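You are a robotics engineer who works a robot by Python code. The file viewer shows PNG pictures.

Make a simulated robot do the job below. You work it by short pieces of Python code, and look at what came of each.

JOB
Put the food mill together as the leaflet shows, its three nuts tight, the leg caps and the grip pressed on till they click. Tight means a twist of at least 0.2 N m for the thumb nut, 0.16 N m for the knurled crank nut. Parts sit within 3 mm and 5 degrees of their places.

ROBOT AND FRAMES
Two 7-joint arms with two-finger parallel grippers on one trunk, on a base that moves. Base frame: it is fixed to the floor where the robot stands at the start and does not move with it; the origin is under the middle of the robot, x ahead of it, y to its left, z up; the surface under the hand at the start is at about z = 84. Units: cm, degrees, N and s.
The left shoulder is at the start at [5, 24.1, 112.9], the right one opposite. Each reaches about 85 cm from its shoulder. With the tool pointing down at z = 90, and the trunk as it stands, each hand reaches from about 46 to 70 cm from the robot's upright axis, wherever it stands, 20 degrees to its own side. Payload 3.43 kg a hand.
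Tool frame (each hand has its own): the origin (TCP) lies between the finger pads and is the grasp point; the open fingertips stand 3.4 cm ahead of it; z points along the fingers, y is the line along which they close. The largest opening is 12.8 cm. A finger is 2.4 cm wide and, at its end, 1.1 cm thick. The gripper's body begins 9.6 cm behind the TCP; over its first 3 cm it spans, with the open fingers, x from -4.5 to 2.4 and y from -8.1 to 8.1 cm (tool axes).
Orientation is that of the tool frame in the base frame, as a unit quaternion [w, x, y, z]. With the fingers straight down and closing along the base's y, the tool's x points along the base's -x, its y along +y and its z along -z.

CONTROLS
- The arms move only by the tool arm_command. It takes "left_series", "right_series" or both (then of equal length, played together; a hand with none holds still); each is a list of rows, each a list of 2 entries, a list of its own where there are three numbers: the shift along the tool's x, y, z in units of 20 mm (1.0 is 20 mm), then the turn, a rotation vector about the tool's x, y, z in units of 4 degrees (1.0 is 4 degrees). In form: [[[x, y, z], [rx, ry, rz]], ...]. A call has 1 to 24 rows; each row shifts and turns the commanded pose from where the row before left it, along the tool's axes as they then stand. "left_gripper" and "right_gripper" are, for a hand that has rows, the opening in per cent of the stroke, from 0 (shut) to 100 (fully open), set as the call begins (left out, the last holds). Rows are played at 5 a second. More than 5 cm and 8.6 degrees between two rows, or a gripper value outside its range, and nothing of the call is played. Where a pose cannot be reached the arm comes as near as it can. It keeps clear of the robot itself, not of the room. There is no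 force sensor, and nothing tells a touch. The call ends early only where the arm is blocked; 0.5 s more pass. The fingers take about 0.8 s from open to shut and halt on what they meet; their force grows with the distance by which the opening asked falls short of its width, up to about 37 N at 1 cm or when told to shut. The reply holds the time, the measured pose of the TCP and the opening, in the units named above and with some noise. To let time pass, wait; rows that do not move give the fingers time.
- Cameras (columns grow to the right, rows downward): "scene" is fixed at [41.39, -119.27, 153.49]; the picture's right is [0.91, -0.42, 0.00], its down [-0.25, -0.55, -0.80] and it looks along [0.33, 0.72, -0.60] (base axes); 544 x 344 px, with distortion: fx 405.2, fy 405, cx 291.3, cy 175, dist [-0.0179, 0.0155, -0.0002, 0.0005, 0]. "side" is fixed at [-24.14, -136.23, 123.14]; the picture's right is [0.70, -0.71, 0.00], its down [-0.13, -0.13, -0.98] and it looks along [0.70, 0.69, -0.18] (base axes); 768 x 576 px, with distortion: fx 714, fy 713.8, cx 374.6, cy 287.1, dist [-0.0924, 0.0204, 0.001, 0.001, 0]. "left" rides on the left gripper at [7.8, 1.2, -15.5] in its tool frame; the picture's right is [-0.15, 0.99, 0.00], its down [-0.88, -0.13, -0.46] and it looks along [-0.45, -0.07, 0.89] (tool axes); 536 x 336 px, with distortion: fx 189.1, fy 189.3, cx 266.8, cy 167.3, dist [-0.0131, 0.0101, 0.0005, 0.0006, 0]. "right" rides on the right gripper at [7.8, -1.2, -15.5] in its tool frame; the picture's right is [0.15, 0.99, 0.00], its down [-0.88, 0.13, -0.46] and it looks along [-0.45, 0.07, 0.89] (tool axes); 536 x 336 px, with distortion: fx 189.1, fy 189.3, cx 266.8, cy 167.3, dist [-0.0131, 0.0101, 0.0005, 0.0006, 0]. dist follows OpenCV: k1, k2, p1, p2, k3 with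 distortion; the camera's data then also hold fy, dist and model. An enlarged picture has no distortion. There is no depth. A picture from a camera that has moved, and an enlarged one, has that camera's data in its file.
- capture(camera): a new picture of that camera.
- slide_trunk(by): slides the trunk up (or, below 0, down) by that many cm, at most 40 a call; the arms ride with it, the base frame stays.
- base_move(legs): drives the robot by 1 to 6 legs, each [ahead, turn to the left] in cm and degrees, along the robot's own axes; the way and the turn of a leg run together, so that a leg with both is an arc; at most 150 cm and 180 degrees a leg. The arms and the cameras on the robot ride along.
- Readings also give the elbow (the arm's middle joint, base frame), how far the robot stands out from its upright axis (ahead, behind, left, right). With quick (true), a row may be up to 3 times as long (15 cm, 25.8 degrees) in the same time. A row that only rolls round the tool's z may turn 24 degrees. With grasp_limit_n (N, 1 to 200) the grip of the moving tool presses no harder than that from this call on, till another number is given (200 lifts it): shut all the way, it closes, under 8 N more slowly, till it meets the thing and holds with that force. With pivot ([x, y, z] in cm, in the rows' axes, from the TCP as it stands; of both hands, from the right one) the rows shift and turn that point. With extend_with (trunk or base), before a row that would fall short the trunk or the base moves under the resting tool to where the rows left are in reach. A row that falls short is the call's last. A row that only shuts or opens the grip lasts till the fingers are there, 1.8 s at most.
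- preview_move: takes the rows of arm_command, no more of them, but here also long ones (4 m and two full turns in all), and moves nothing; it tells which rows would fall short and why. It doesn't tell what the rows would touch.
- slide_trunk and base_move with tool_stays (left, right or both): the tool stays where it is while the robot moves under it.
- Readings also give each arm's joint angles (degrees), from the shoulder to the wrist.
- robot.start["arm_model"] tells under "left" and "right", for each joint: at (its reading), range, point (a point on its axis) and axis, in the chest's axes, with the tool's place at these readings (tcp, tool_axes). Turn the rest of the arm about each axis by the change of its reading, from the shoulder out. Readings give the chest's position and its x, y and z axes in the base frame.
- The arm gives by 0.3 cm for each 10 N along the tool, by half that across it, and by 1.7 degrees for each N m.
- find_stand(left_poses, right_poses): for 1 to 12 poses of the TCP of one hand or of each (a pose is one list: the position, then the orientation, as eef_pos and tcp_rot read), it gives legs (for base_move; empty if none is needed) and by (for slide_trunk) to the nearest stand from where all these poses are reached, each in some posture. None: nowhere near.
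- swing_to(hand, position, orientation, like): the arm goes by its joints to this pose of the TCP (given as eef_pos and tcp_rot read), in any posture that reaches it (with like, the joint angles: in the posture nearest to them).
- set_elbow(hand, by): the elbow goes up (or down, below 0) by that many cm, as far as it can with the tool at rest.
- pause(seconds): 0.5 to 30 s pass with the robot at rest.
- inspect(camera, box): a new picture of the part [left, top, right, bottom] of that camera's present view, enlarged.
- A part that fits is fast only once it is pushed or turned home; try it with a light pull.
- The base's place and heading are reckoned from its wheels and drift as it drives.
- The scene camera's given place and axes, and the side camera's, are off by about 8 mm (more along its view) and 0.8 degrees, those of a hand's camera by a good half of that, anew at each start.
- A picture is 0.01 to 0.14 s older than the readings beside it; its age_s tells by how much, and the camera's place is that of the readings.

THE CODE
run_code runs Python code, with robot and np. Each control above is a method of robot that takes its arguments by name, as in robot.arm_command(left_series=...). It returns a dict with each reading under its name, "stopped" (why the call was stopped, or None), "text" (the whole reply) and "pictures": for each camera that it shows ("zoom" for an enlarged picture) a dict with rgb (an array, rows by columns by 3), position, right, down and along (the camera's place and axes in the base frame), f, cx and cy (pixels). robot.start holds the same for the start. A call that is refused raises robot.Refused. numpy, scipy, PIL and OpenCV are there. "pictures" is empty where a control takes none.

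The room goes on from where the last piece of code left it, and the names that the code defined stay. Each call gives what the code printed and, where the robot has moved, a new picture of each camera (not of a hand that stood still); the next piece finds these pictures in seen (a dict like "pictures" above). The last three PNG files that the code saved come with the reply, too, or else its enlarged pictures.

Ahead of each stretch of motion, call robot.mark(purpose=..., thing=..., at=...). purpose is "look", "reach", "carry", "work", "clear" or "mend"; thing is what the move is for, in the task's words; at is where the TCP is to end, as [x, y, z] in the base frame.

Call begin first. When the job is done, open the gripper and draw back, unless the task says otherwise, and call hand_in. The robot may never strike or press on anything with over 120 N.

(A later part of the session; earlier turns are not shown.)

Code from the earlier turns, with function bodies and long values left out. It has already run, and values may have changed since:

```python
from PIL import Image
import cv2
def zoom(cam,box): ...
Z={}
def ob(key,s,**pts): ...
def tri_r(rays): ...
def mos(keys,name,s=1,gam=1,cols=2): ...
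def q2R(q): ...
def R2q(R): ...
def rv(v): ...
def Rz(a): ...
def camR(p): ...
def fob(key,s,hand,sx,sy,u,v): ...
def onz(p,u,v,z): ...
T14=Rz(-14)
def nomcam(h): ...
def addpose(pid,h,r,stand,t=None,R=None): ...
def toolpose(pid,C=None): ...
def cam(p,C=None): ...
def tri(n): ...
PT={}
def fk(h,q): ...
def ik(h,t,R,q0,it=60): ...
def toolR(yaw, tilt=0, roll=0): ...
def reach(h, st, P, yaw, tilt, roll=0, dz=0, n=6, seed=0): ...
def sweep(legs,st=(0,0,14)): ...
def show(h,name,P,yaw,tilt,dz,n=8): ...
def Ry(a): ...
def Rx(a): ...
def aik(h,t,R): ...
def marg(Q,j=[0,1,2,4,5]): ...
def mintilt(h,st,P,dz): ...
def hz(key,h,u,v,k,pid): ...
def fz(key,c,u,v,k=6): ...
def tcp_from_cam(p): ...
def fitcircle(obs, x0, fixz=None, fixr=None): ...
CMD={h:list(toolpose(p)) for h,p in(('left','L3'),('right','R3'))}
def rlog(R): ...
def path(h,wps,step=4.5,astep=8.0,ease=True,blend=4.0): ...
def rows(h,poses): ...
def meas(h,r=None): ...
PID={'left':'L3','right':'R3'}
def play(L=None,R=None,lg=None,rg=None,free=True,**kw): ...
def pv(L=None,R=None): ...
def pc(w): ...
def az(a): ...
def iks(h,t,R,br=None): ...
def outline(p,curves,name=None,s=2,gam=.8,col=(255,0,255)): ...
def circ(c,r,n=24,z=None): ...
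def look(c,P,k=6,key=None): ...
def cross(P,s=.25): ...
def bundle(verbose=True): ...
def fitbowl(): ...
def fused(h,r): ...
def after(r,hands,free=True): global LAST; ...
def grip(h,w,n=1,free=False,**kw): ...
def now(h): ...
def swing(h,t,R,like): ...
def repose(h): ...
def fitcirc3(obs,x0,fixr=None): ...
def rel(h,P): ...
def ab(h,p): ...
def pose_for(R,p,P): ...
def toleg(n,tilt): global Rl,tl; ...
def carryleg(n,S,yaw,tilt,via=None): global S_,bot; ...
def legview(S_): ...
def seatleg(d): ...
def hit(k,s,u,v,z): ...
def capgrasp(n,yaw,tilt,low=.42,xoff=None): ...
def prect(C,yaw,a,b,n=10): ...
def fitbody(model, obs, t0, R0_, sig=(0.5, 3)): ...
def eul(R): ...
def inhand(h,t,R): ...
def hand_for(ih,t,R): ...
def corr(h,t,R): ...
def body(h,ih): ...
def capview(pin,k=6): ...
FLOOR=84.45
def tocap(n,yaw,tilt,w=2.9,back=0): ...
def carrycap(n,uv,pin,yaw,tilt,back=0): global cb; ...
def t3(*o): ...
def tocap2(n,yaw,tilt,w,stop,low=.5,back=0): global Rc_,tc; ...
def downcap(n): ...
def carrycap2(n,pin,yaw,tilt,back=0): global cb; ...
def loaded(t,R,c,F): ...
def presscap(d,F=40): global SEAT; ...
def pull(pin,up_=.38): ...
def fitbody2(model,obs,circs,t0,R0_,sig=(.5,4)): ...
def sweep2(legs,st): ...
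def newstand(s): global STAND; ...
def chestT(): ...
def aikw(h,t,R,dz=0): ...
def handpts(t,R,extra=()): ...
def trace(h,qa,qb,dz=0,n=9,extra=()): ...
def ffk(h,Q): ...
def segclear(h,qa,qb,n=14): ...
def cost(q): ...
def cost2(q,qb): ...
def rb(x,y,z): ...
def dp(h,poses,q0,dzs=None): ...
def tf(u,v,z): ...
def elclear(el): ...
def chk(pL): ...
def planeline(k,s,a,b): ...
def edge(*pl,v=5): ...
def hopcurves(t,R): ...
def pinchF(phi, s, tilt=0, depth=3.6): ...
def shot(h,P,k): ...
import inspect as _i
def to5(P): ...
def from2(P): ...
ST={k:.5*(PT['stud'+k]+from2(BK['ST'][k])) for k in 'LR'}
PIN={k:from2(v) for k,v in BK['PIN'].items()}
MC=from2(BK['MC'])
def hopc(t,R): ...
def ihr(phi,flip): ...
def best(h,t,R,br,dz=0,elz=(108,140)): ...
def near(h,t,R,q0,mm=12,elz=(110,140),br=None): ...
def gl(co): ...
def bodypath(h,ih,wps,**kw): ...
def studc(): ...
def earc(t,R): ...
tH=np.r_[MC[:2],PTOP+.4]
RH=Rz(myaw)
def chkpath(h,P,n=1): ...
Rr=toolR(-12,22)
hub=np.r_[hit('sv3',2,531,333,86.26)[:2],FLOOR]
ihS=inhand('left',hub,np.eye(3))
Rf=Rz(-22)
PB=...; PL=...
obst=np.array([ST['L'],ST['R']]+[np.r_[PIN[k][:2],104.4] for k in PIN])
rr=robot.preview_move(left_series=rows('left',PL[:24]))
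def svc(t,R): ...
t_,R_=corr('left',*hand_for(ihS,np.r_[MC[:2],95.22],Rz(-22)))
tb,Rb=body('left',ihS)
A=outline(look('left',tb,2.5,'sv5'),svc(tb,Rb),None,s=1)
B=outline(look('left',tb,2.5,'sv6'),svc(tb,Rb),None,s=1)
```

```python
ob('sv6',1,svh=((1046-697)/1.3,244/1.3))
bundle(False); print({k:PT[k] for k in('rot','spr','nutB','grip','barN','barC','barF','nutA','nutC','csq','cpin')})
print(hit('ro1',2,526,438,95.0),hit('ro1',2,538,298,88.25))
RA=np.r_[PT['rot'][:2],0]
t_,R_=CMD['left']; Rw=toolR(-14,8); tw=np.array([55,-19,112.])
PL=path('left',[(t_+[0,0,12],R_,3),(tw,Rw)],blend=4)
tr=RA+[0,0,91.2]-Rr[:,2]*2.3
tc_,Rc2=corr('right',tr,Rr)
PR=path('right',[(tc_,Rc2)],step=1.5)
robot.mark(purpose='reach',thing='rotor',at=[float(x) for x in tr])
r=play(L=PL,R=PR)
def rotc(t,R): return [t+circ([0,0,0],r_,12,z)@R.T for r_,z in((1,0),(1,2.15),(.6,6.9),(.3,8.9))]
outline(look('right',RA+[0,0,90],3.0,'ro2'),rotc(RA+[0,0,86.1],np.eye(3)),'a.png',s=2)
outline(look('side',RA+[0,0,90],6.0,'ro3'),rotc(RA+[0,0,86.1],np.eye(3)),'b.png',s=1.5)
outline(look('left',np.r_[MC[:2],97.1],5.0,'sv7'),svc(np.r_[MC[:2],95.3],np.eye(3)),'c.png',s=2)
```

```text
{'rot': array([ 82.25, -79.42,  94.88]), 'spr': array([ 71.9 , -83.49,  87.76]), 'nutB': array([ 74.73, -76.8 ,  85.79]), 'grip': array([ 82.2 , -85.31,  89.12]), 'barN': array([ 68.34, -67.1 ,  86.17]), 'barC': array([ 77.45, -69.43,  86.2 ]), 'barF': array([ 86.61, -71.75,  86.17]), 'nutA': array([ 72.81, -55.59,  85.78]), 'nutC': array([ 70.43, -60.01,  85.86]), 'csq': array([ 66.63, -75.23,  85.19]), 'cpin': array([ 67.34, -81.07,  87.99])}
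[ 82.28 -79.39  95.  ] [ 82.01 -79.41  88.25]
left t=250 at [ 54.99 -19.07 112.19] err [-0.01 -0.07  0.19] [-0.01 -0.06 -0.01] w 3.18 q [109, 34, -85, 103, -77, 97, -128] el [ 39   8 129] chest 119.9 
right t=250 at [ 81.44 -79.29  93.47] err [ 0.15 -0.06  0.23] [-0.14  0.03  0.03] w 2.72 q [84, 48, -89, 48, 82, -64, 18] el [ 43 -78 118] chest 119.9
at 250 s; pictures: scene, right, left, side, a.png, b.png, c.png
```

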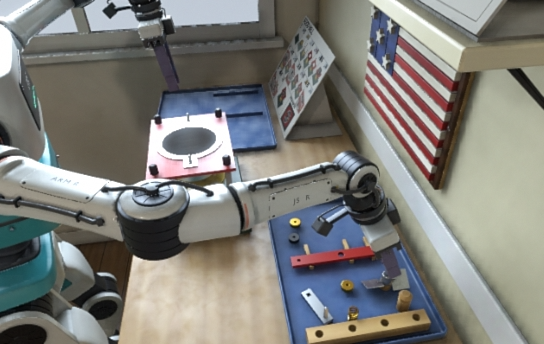

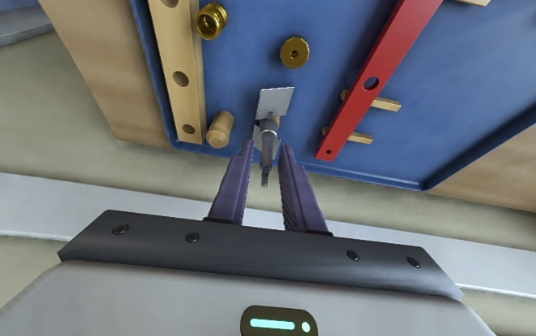

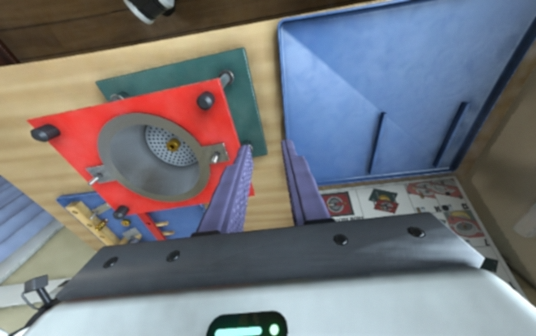

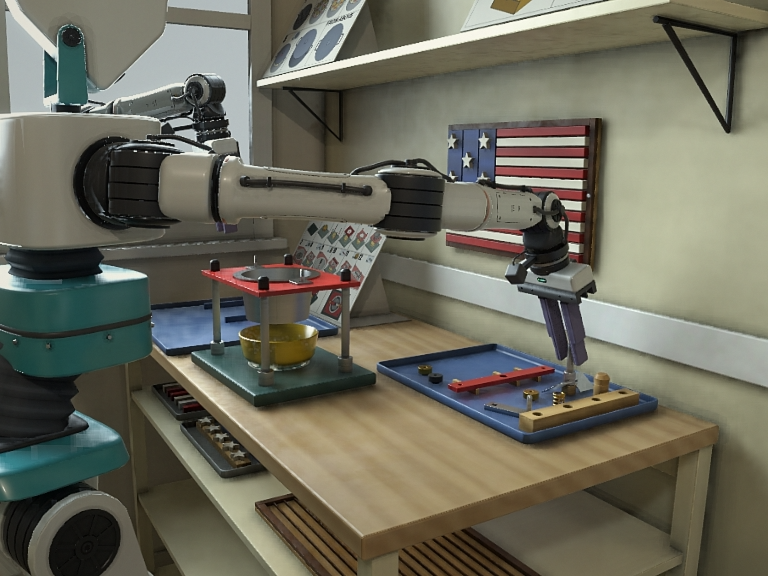

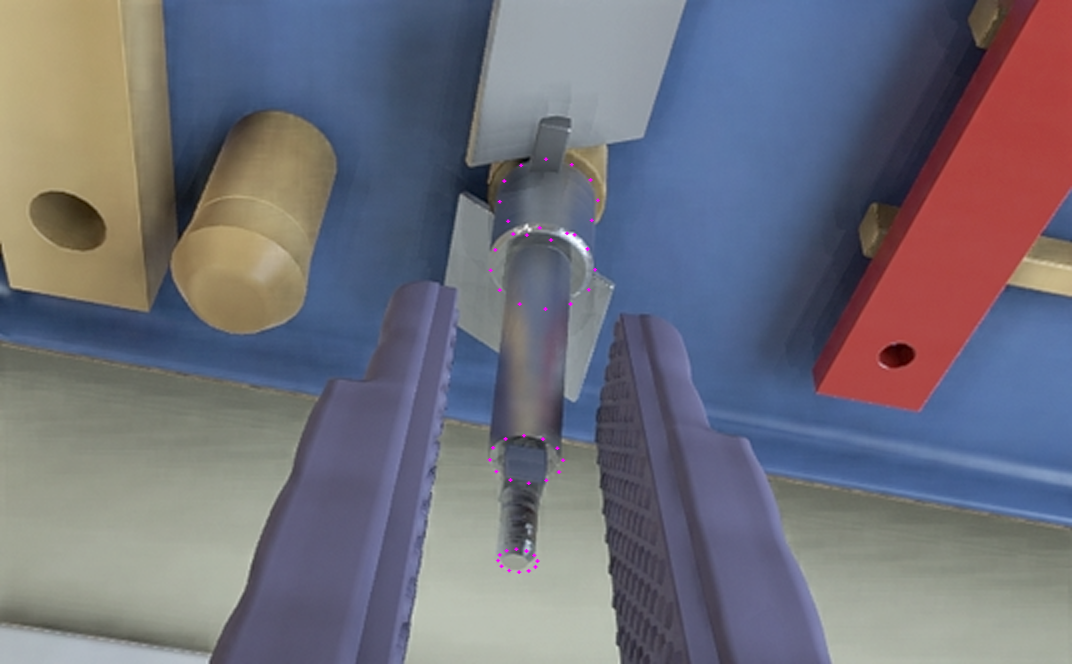

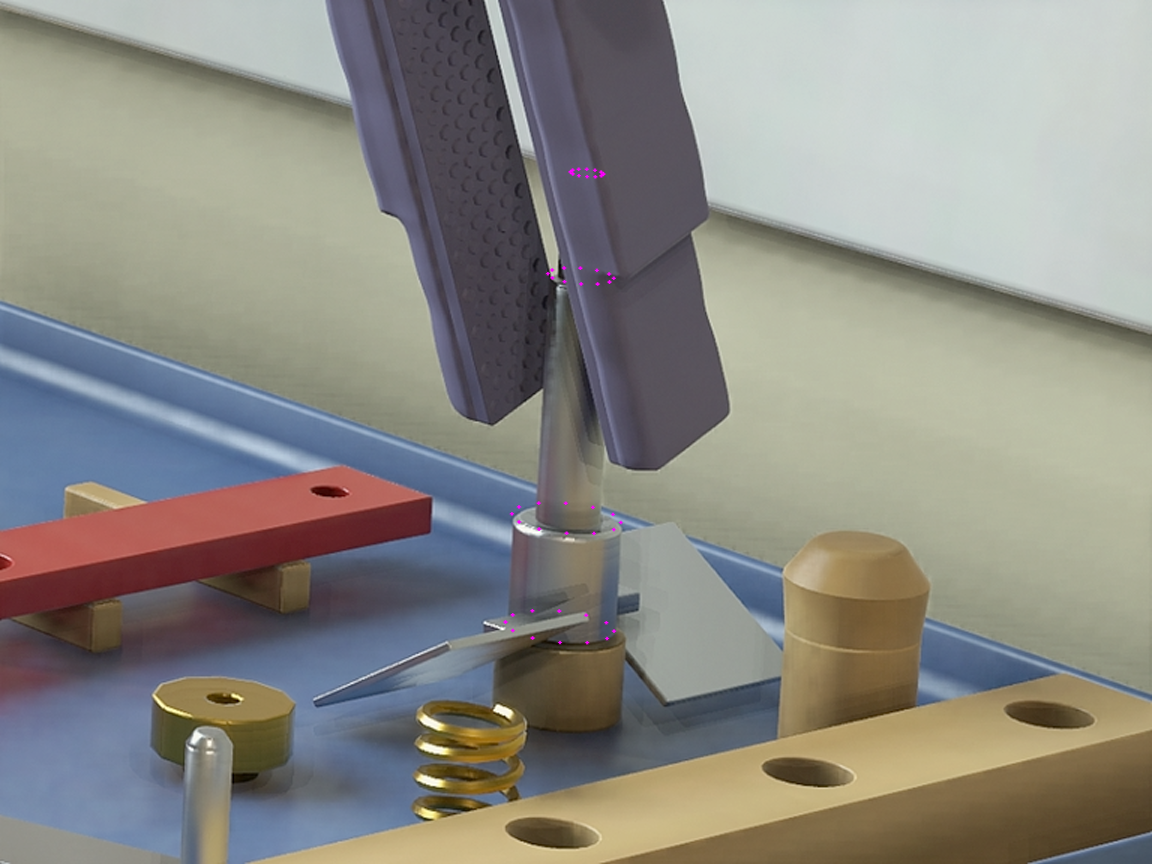

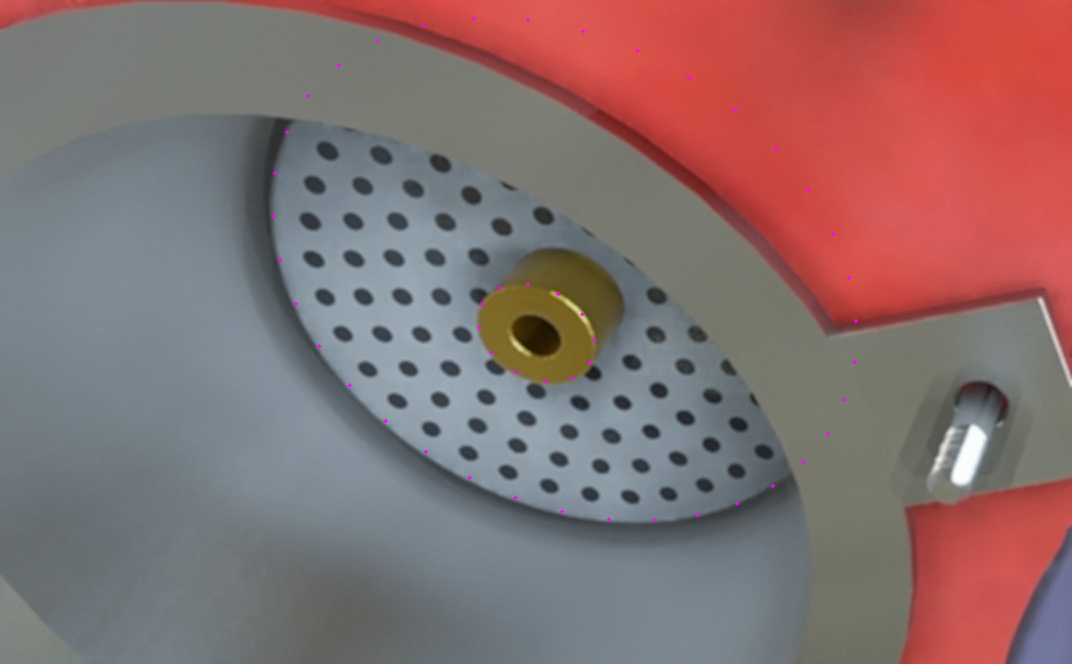

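```python
ob('sv7',2,svh=(536,334))
r=grip('right',0,grasp_limit_n=200)
A=look('right',RA+[0,0,90],3.0,'ro4')
ihO=inhand('right',RA+[0,0,86.05],np.eye(3)); print(ihO[0])
o=np.r_[RA[:2],86.05]; Rf=Rz(90)
PR,PB=bodypath('right',ihO,[(o+[0,0,5],np.eye(3),1.8),(o+[-9,13,23],Rz(30)),(np.r_[MC[:2],109.3],Rf),(np.r_[MC[:2],99.4],Rf,2.2)],blend=3.5)
for (t,R),(tb,Rb) in zip(PR,PB): print(tb.round(1),np.linalg.norm(circ(tb*[1,1,0],5.1,36,tb[2]-1.3)[:,None]-obst,axis=2).min().round(1),end=' | ')
print(); chkpath('right',PR,4); pv(R=PR)
outline(A,rotc(*body('right',ihO)),'a.png',s=2)
```

```text
right t=251 at [ 81.46 -79.28  93.47] err [ 0.11 -0.03  0.13] [-0.05  0.02  0.06] w 1.08 q [84, 48, -89, 48, 82, -64, 18] el [ 43 -78 118] chest 119.9 
[2.03 0.03 7.18]
[ 82.2 -79.4  86.9] 38.2 | [ 82.2 -79.4  88.7] 37.4 | [ 81.4 -78.2  92.7] 34.4 | [ 79.7 -75.8  96.1] 30.5 | [ 78.  -73.3  99.5] 26.7 | [ 76.4 -70.9 102.8] 23.2 | [ 74.7 -68.5 106.2] 20.1 | [ 72.7 -65.5 108.7] 16.7 | [ 70.3 -61.7 109.1] 12.5 | [ 67.9 -57.9 109.1] 8.3 | [ 65.5 -54.1 109.2] 4.7 | [ 63.2 -50.3 109.2] 3.6 | [ 60.8 -46.5 109.2] 4.5 | [ 58.4 -42.8 109.2] 3.4 | [ 56.1 -39.1 109.3] 3.8 | [ 55.  -37.3 108.7] 4.3 | [ 54.4 -36.3 106.9] 4.3 | [ 54.3 -36.2 104.8] 4.5 | [ 54.3 -36.2 102.6] 5.6 | [ 54.3 -36.2 100.4] 7.2 | [ 54.3 -36.2  99.4] 8.0 | 
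[ 81.4 -79.3  94.3] low 90.7 ([86, 49, -90, 49, 83, -65, 18], array([ 43., -78., 118.]))
[ 77.2 -73.4 106.9] low 103.3 ([100, 56, -90, 69, 86, -79, 16], array([ 40., -81., 123.]))
[ 69.6 -62.1 116.5] low 112.9 ([109, 57, -82, 86, 96, -92, 9], array([ 39., -81., 126.]))
[ 60.4 -47.2 116.6] low 113.0 ([111, 50, -82, 103, 108, -88, 4], array([ 41., -79., 128.]))
[ 54.3 -37.1 114.4] low 110.8 ([107, 39, -80, 108, 110, -83, 0], array([ 45., -74., 128.]))
[ 54.2 -37.  106.8] low 103.2 ([97, 41, -82, 114, 100, -78, 2], array([ 45., -74., 123.]))
[ 54.2 -37.  106.8] low 103.2 ([97, 41, -82, 114, 100, -78, 2], array([ 45., -74., 123.]))
21 rows: every row is in reach
at 251 s; pictures: scene, right, side, a.png
```

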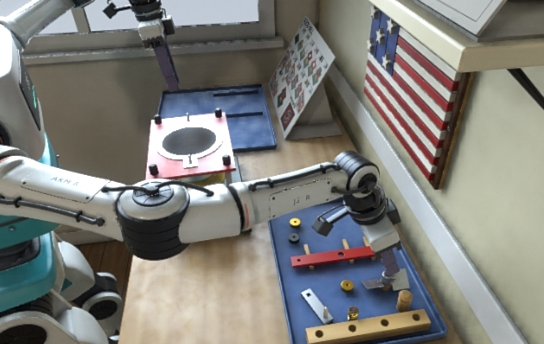

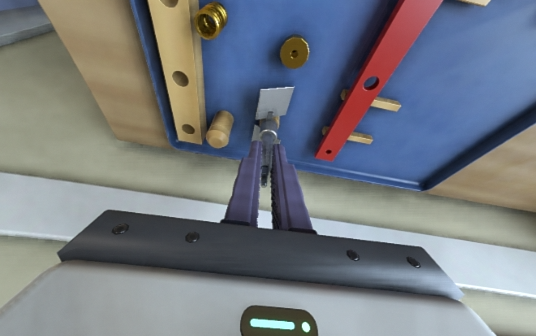

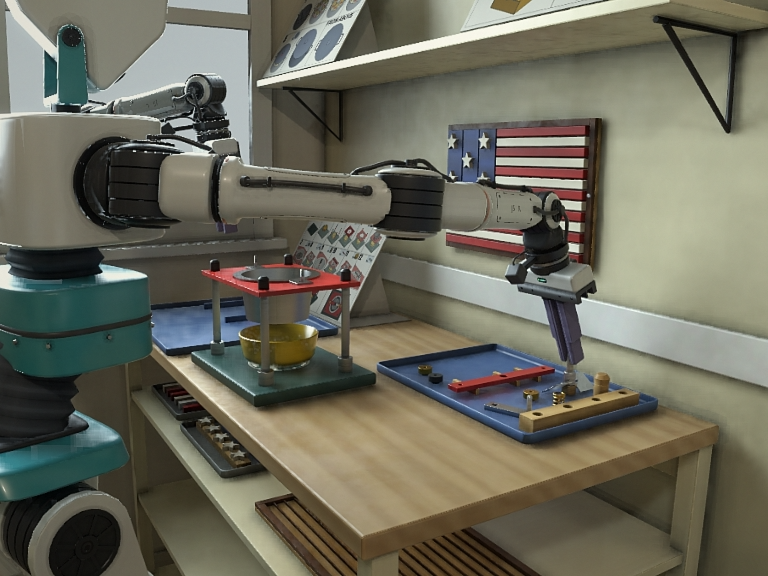

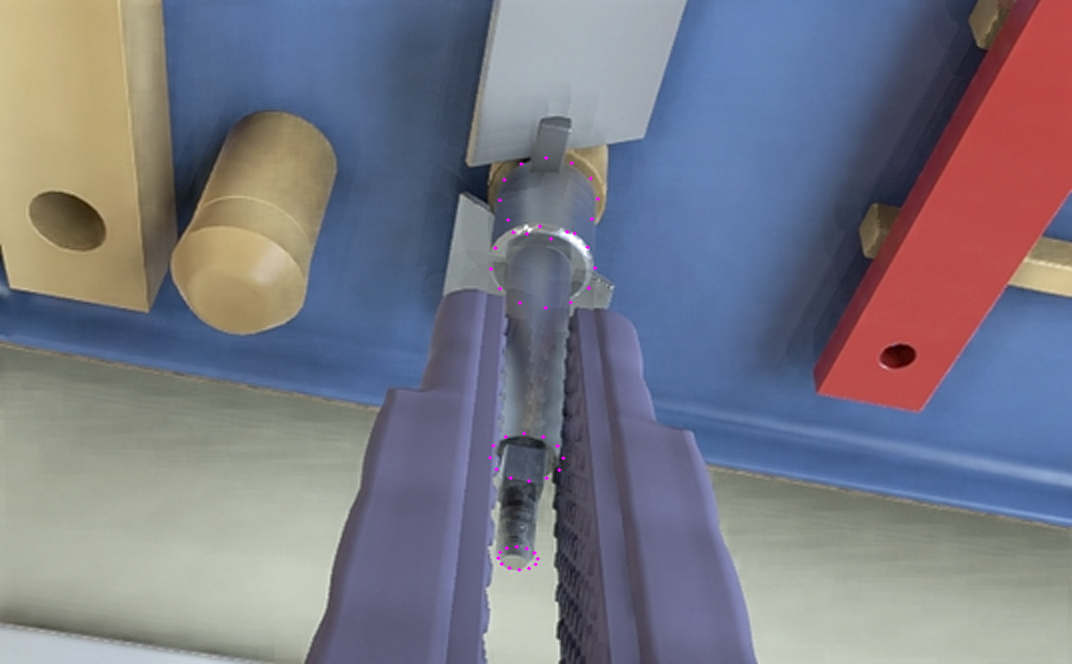

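```python
robot.mark(purpose='carry',thing='rotor',at=[float(x) for x in PR[-1][0]])
r=play(R=PR)
tb,Rb=body('right',ihO); print(tb,eul(Rb))
def rotc(t,R): return [t+circ([0,0,0],r_,12,z)@R.T for r_,z in((.27,-1.3),(1,0),(1,2.15),(.6,6.9),(.3,8.9))]
SH=np.r_[MC[:2],97.1]
outline(look('left',SH+[0,0,3],4.0,'ro5'),rotc(tb,Rb)+[circ(SH*[1,1,0],.97,12,97.1)],'a.png',s=2,gam=.6)
outline(look('right',SH+[0,0,3],2.5,'ro6'),rotc(tb,Rb)+[circ(SH*[1,1,0],.97,12,97.1)],'b.png',s=2,gam=.6)
outline(look('side',SH+[0,0,7],6,'ro7'),rotc(tb,Rb),'c.png',s=1.5)
```

```text
right t=256 at [ 54.11 -37.02 106.76] err [-0.09  0.02 -0.06] [-0.08 -0.31  0.21] w 0.0 q [97, 41, -82, 115, 99, -78, 2] el [ 45 -74 123] chest 120.26 
[ 54.28 -36.24  99.34] [90.21  0.08 -0.31]
at 256 s; pictures: scene, right, side, a.png, b.png, c.png
```

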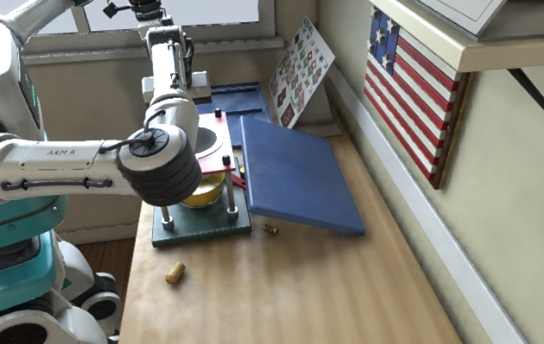

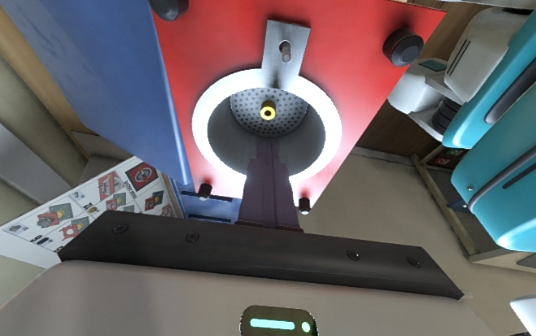

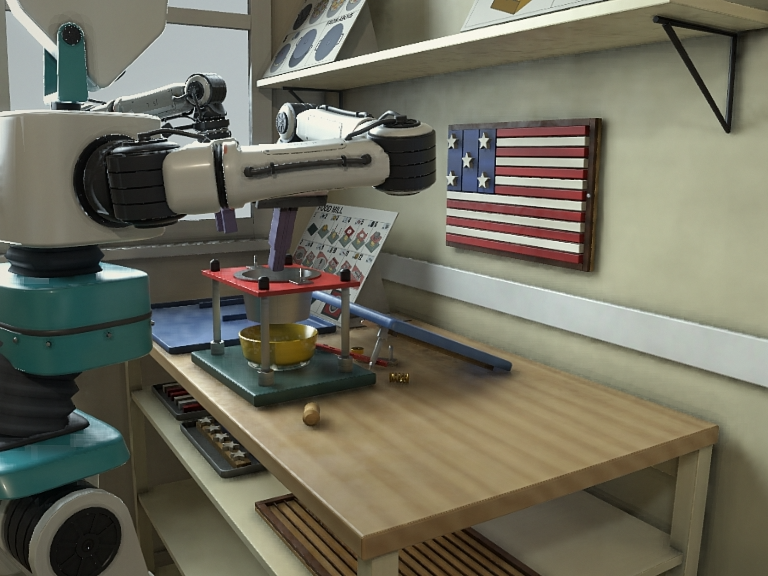

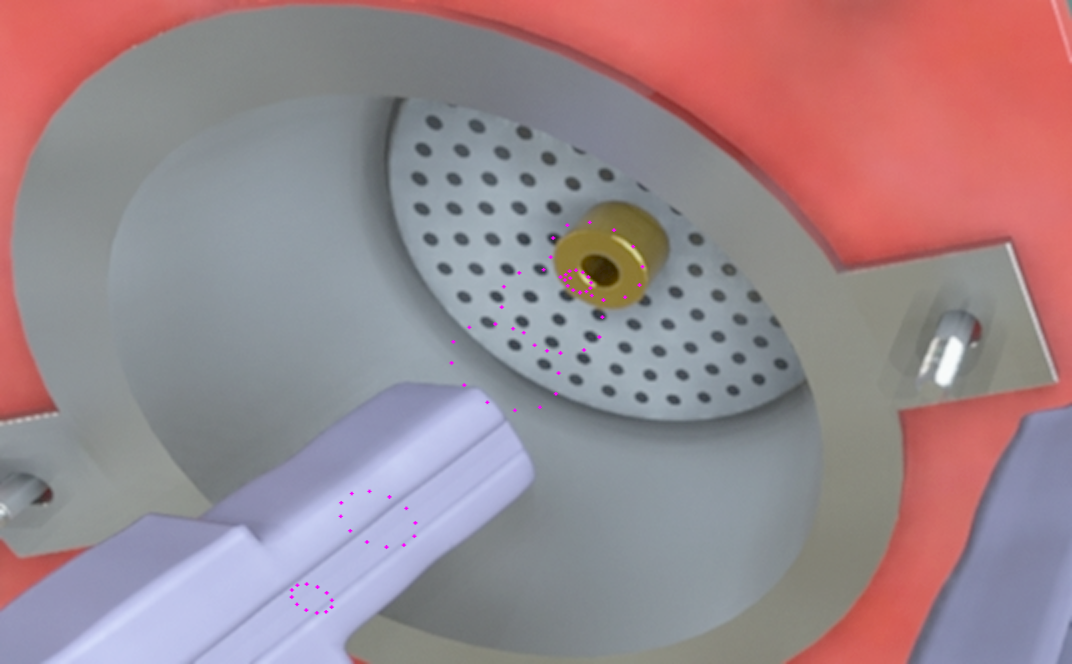

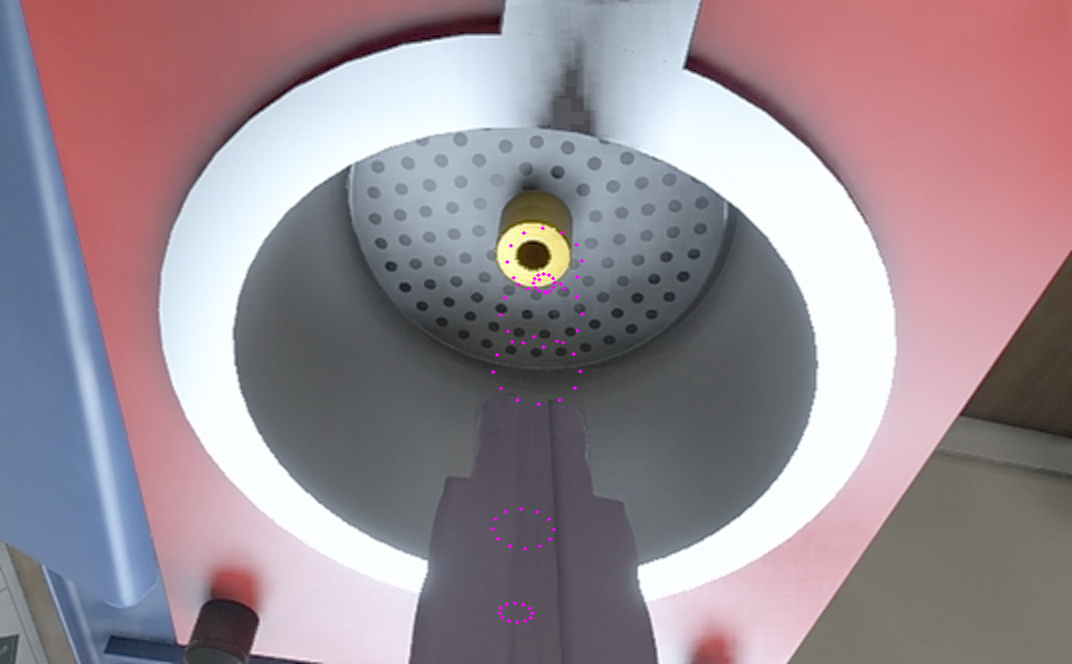

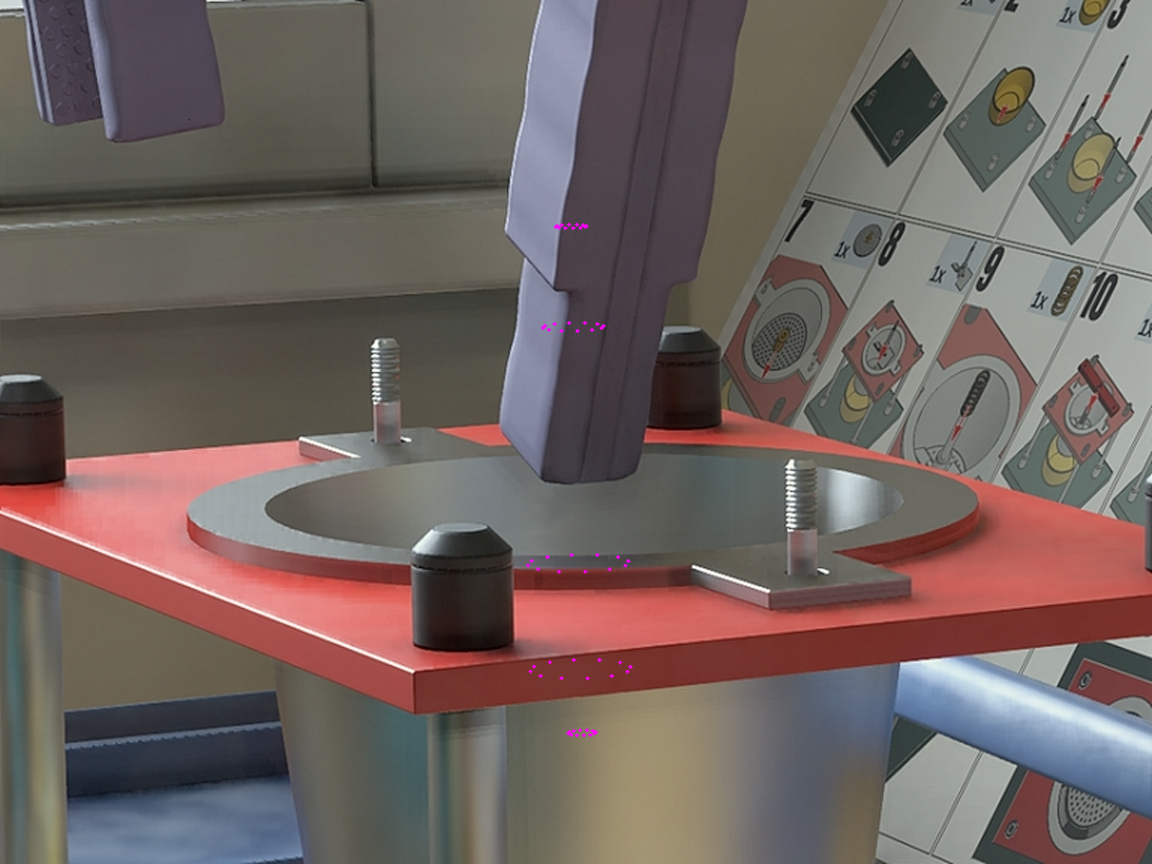

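```python
def sv(p,name,s=1.5,gam=.8): outline(p,[],name,s=s,gam=gam)
def zz(c,box,key):
    p=zoom(c,box); p['cam']=c
    if c in('left','right'): p['pid']=PID[c]
    Z[key]=p; return p
sv(zz('side',[290,280,440,392],'m1'),'a.png',1.5,.65)
sv(zz('scene',[140,100,380,300],'m2'),'b.png',2)
sv(zz('left',[0,0,536,336],'m3'),'c.png',2)
```

```text
at 256 s; pictures: a.png, b.png, c.png
```

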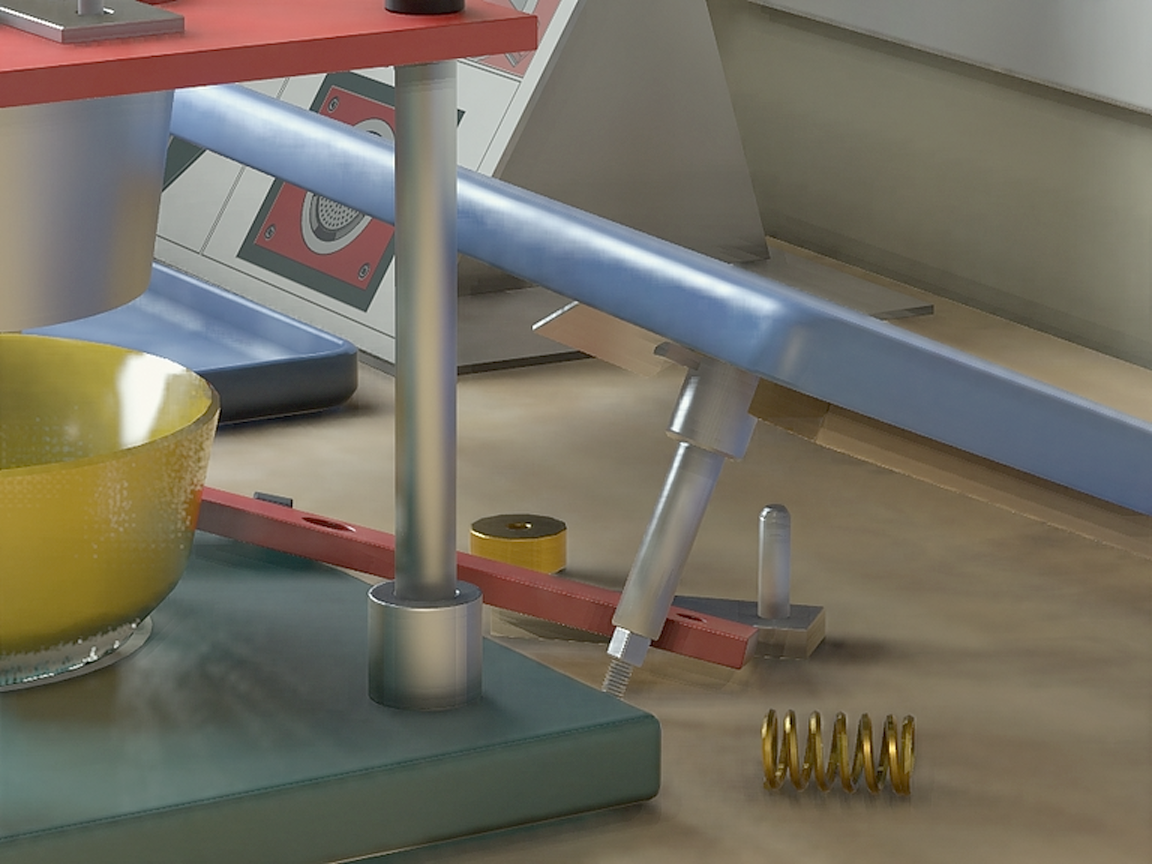

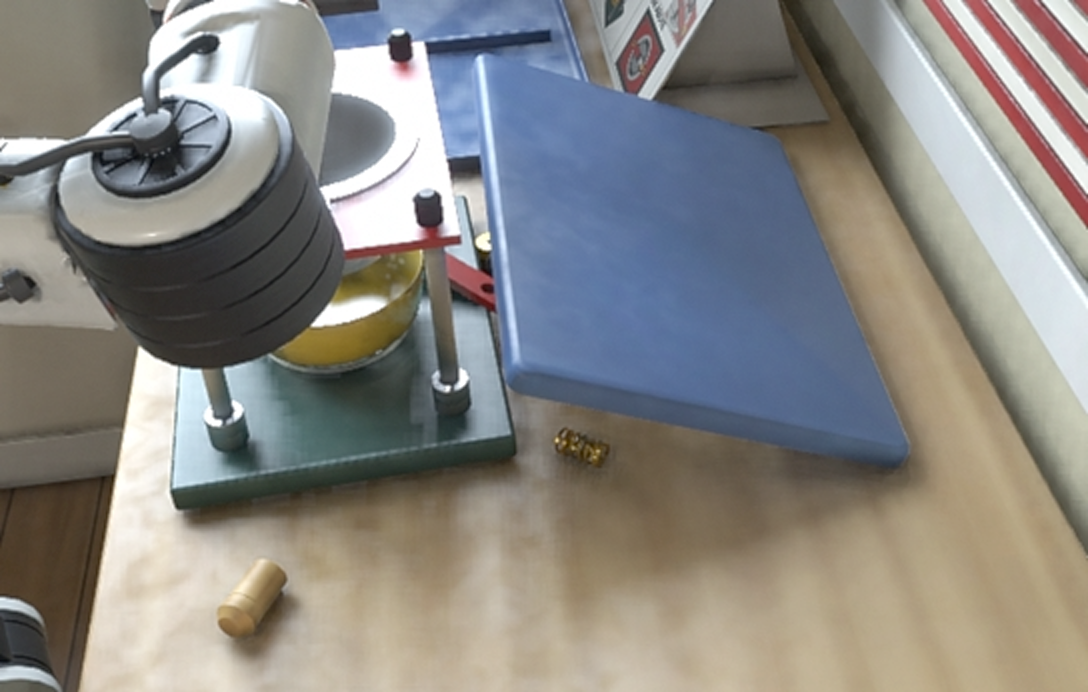

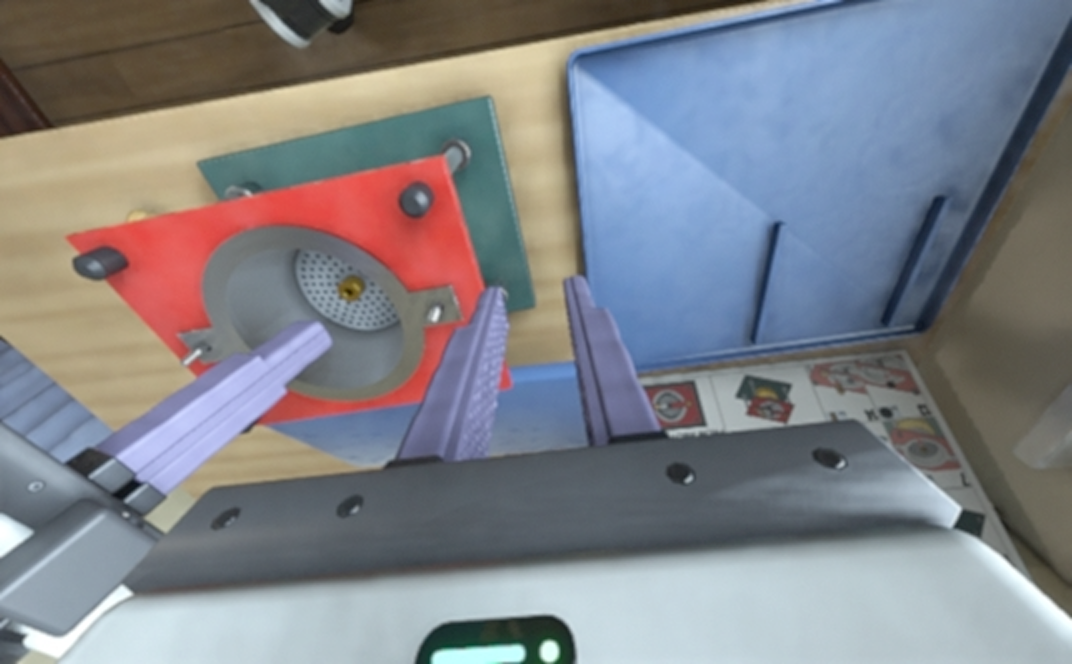

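```python
def uv(P): P=np.atleast_2d(P); return np.round(P@T14,2) if T14.shape==(3,3) else np.round(np.c_[P[:,:2]@T14,P[:,2]],2)
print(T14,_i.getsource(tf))
print('MC',uv(MC),'rot',uv(PT['rot']))
for nm,pts in dict(near=[(120,36),(400,87),(700,139),(930,176)],left=[(965,225),(900,365),(830,515),(785,610)],right=[(58,80),(75,270),(100,520)],far=[(130,556),(230,568),(400,588),(570,608)]).items():
    print(nm,uv([hit('r9a',2,a_,b_,85.8) for a_,b_ in pts]).tolist())
print('rack',uv([hit('r9a',2,a_,b_,86.85) for a_,b_ in [(98,117),(168,127),(183,531),(128,527)]]).tolist())
print('battens',uv([hit('r9a',2,a_,b_,85.4) for a_,b_ in [(497,262),(628,283),(470,420),(457,490)]]).tolist())
print('table end',uv([hit('ro1',2,a_,b_,84.25) for a_,b_ in [(2,240),(38,324),(150,345),(220,357)]]).tolist())
sv(zz('side',[400,290,530,388],'m4'),'a.png',1.5,.65)
sv(zz('side',[280,370,360,430],'m5'),'b.png',1.2,.65)
sv(zz('right',[0,0,536,336],'m6'),'c.png',2,.8)
```

```text
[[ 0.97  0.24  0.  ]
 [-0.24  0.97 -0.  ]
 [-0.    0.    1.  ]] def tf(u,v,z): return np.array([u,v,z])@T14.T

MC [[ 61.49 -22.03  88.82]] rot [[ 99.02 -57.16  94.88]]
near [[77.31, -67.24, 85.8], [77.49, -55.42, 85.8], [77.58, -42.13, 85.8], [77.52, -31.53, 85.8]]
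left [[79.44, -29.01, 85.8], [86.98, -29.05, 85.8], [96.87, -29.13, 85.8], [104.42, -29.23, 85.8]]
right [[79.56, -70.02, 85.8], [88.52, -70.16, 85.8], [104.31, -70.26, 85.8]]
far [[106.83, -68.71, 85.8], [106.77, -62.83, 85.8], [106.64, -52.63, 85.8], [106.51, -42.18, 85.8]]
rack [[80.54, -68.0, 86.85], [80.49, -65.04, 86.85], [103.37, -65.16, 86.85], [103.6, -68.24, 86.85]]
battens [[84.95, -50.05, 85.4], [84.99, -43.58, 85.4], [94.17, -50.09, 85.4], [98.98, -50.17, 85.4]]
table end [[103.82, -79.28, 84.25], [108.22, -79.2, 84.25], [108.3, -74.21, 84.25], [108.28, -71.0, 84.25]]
at 256 s; pictures: a.png, b.png, c.png
```

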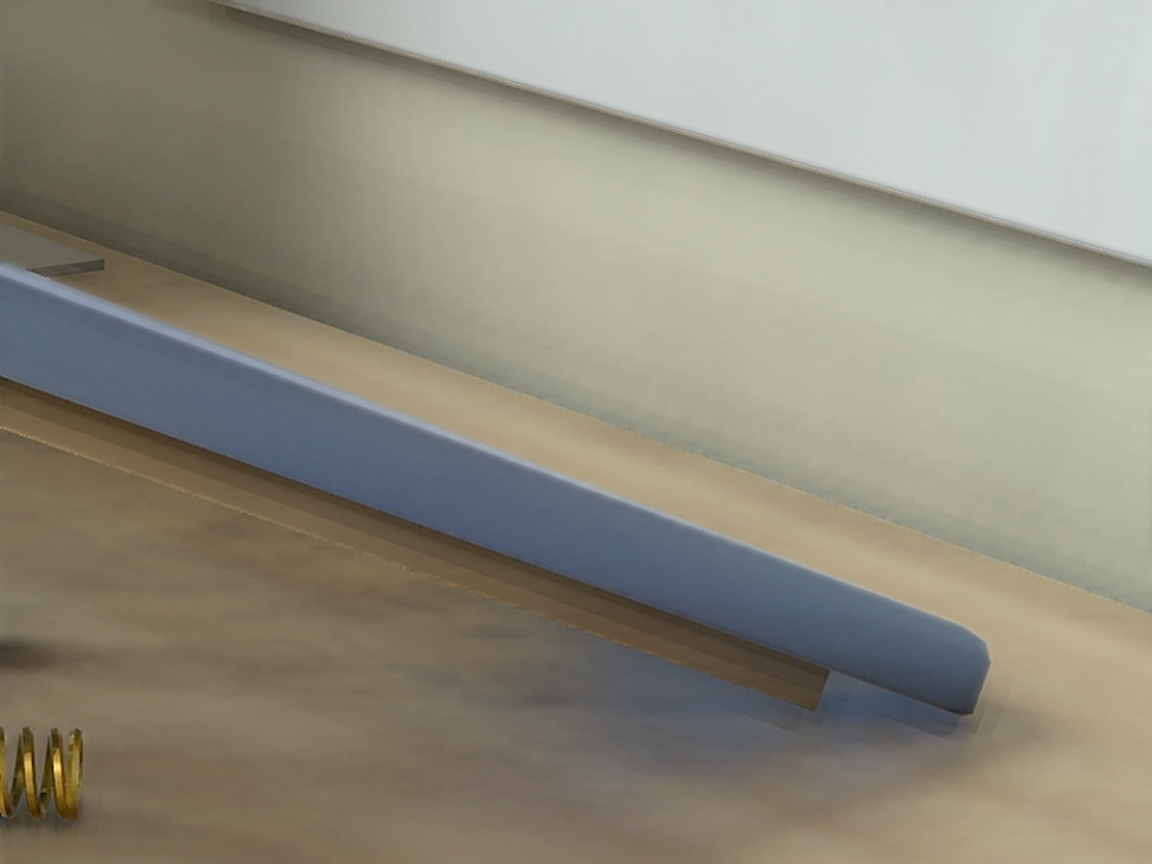

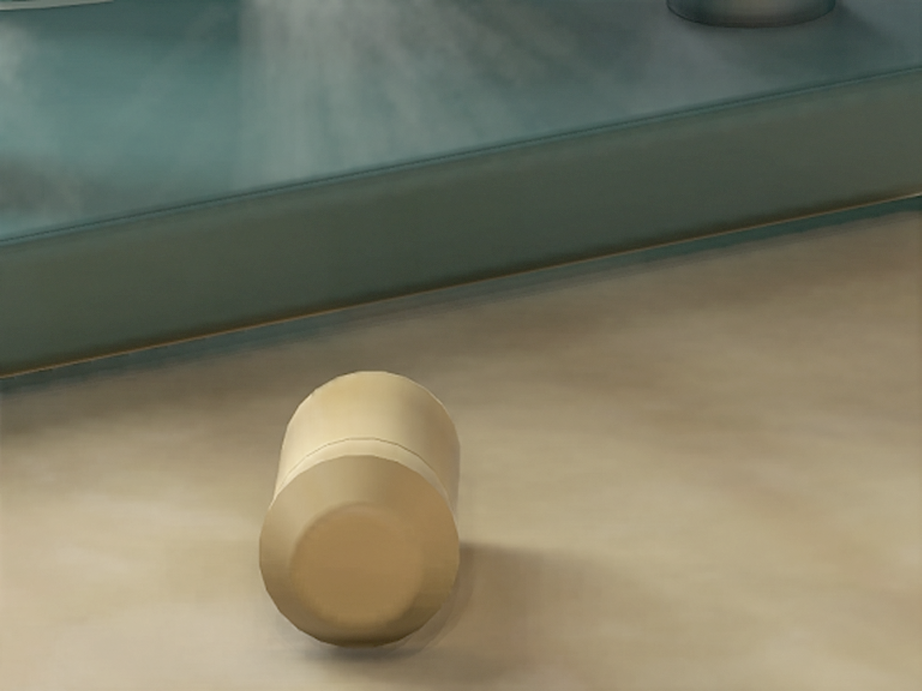

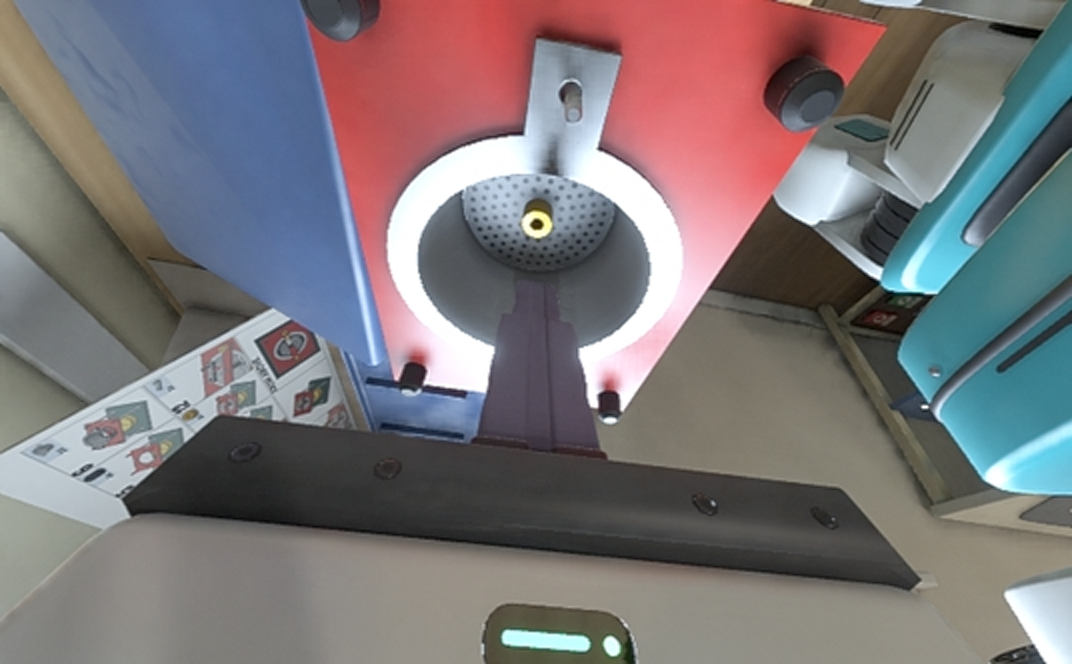

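```python
TM={'NR':[14.3,-20.2,0],'NL':[14.3,20.2,0],'FL':[-14.3,20.2,0],'FR':[-14.3,-20.2,0],'sh':[6.9,-7.55,8.65],'hub':[6.9,-7.55,3.95],'rk':[-11.6,-18.5,2.6]}
obs=[('m2',2,{'NR':(510,372),'NL':(478,55),'FL':(778,133),'FR':(908,445)}),('m1',1.5,{'NR':(790,300),'sh':(636,630),'hub':(707,443)}),('m4',1.5,{'FR':(985,640),'rk':(820,710)})]
tT,RT=tf(88,-20,90),T14@Ry(20)@Ry(180)
for i in range(3): tT,RT=fitbody2(TM,obs,[],tT,RT,sig=(10,40))
def rrect(a,b,r,z,n=8):
    P=[]
    for sx,sy,a0 in((1,1,0),(-1,1,90),(-1,-1,180),(1,-1,270)):
        P+=[[sx*(a-r)+r*np.cos(np.radians(a0+k*90/n)),sy*(b-r)+r*np.sin(np.radians(a0+k*90/n)),z] for k in range(n+1)]
    P=np.array(P); O=[]
    for p,q in zip(P,np.roll(P,-1,0)):
        m=max(1,int(np.linalg.norm(q-p)/1.0)); O+=[p+(q-p)*k/m for k in range(m)]
    return np.array(O)
def trayc(t,R): return [t+x@R.T for x in(rrect(14.6,20.5,1.2,0,3),rrect(14.6,20.5,1.2,1.55,3),rrect(11.5,1.5,.01,2.6,1)+[-.1,-17,0])]
def rotT(t,R): return rotc(t+R@[6.9,-7.55,1.75],R)
print(uv(tT),eul(T14.T@RT@Ry(180)))
for k in TM: print(k,uv(tT+RT@TM[k]),uv(tT+RT@(np.array(TM[k])+[0,0,1.55])))
print('tip',uv(tT+RT@[6.9,-7.55,10.65]))
outline(Z['m2'],trayc(tT,RT),'a.png',s=2); outline(Z['m1'],trayc(tT,RT)+rotT(tT,RT),'b.png',s=1.5,gam=.65)
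print('spring',uv(t3(('m1',1.5,838,752),('m2',2,581,447))[0] if isinstance(t3(('m1',1.5,838,752),('m2',2,581,447)),tuple) else t3(('m1',1.5,838,752),('m2',2,581,447))))
print('nut',uv(hit('m1',1.5,519,525,85.7)),'cpin',uv(hit('m1',1.5,774,507,87.85)),'barhole',uv(hit('m1',1.5,690,616,85.4)),'grip',uv(hit('m2',2,252,598,85.5)))
```

```text
fit res 8.5
fit res 8.5
fit res 8.5
[[ 87.38 -21.49  91.08]] [-1.61 23.03 -0.57]
NR [[ 73.74 -41.32  96.86]] [[ 73.13 -41.31  95.43]]
NL [[74.71 -0.93 96.49]] [[74.11 -0.93 95.06]]
FL [[101.02  -1.67  85.3 ]] [[100.42  -1.67  83.87]]
FR [[100.05 -42.05  85.67]] [[ 99.44 -42.05  84.24]]
sh [[ 77.47 -28.85  85.89]] [[ 76.86 -28.85  84.46]]
hub [[ 79.31 -28.86  90.21]] [[ 78.7  -28.86  88.78]]
rk [[ 96.59 -40.28  84.32]] [[ 95.98 -40.28  82.89]]
tip [[ 76.68 -28.85  84.05]]
spring [[ 77.98 -36.99  84.92]]
nut [[ 80.04 -18.75  85.7 ]] cpin [[ 82.46 -27.23  87.85]] barhole [[ 80.02 -27.25  85.4 ]] grip [[ 56.22 -46.66  85.5 ]]
at 256 s; pictures: a.png, b.png
```

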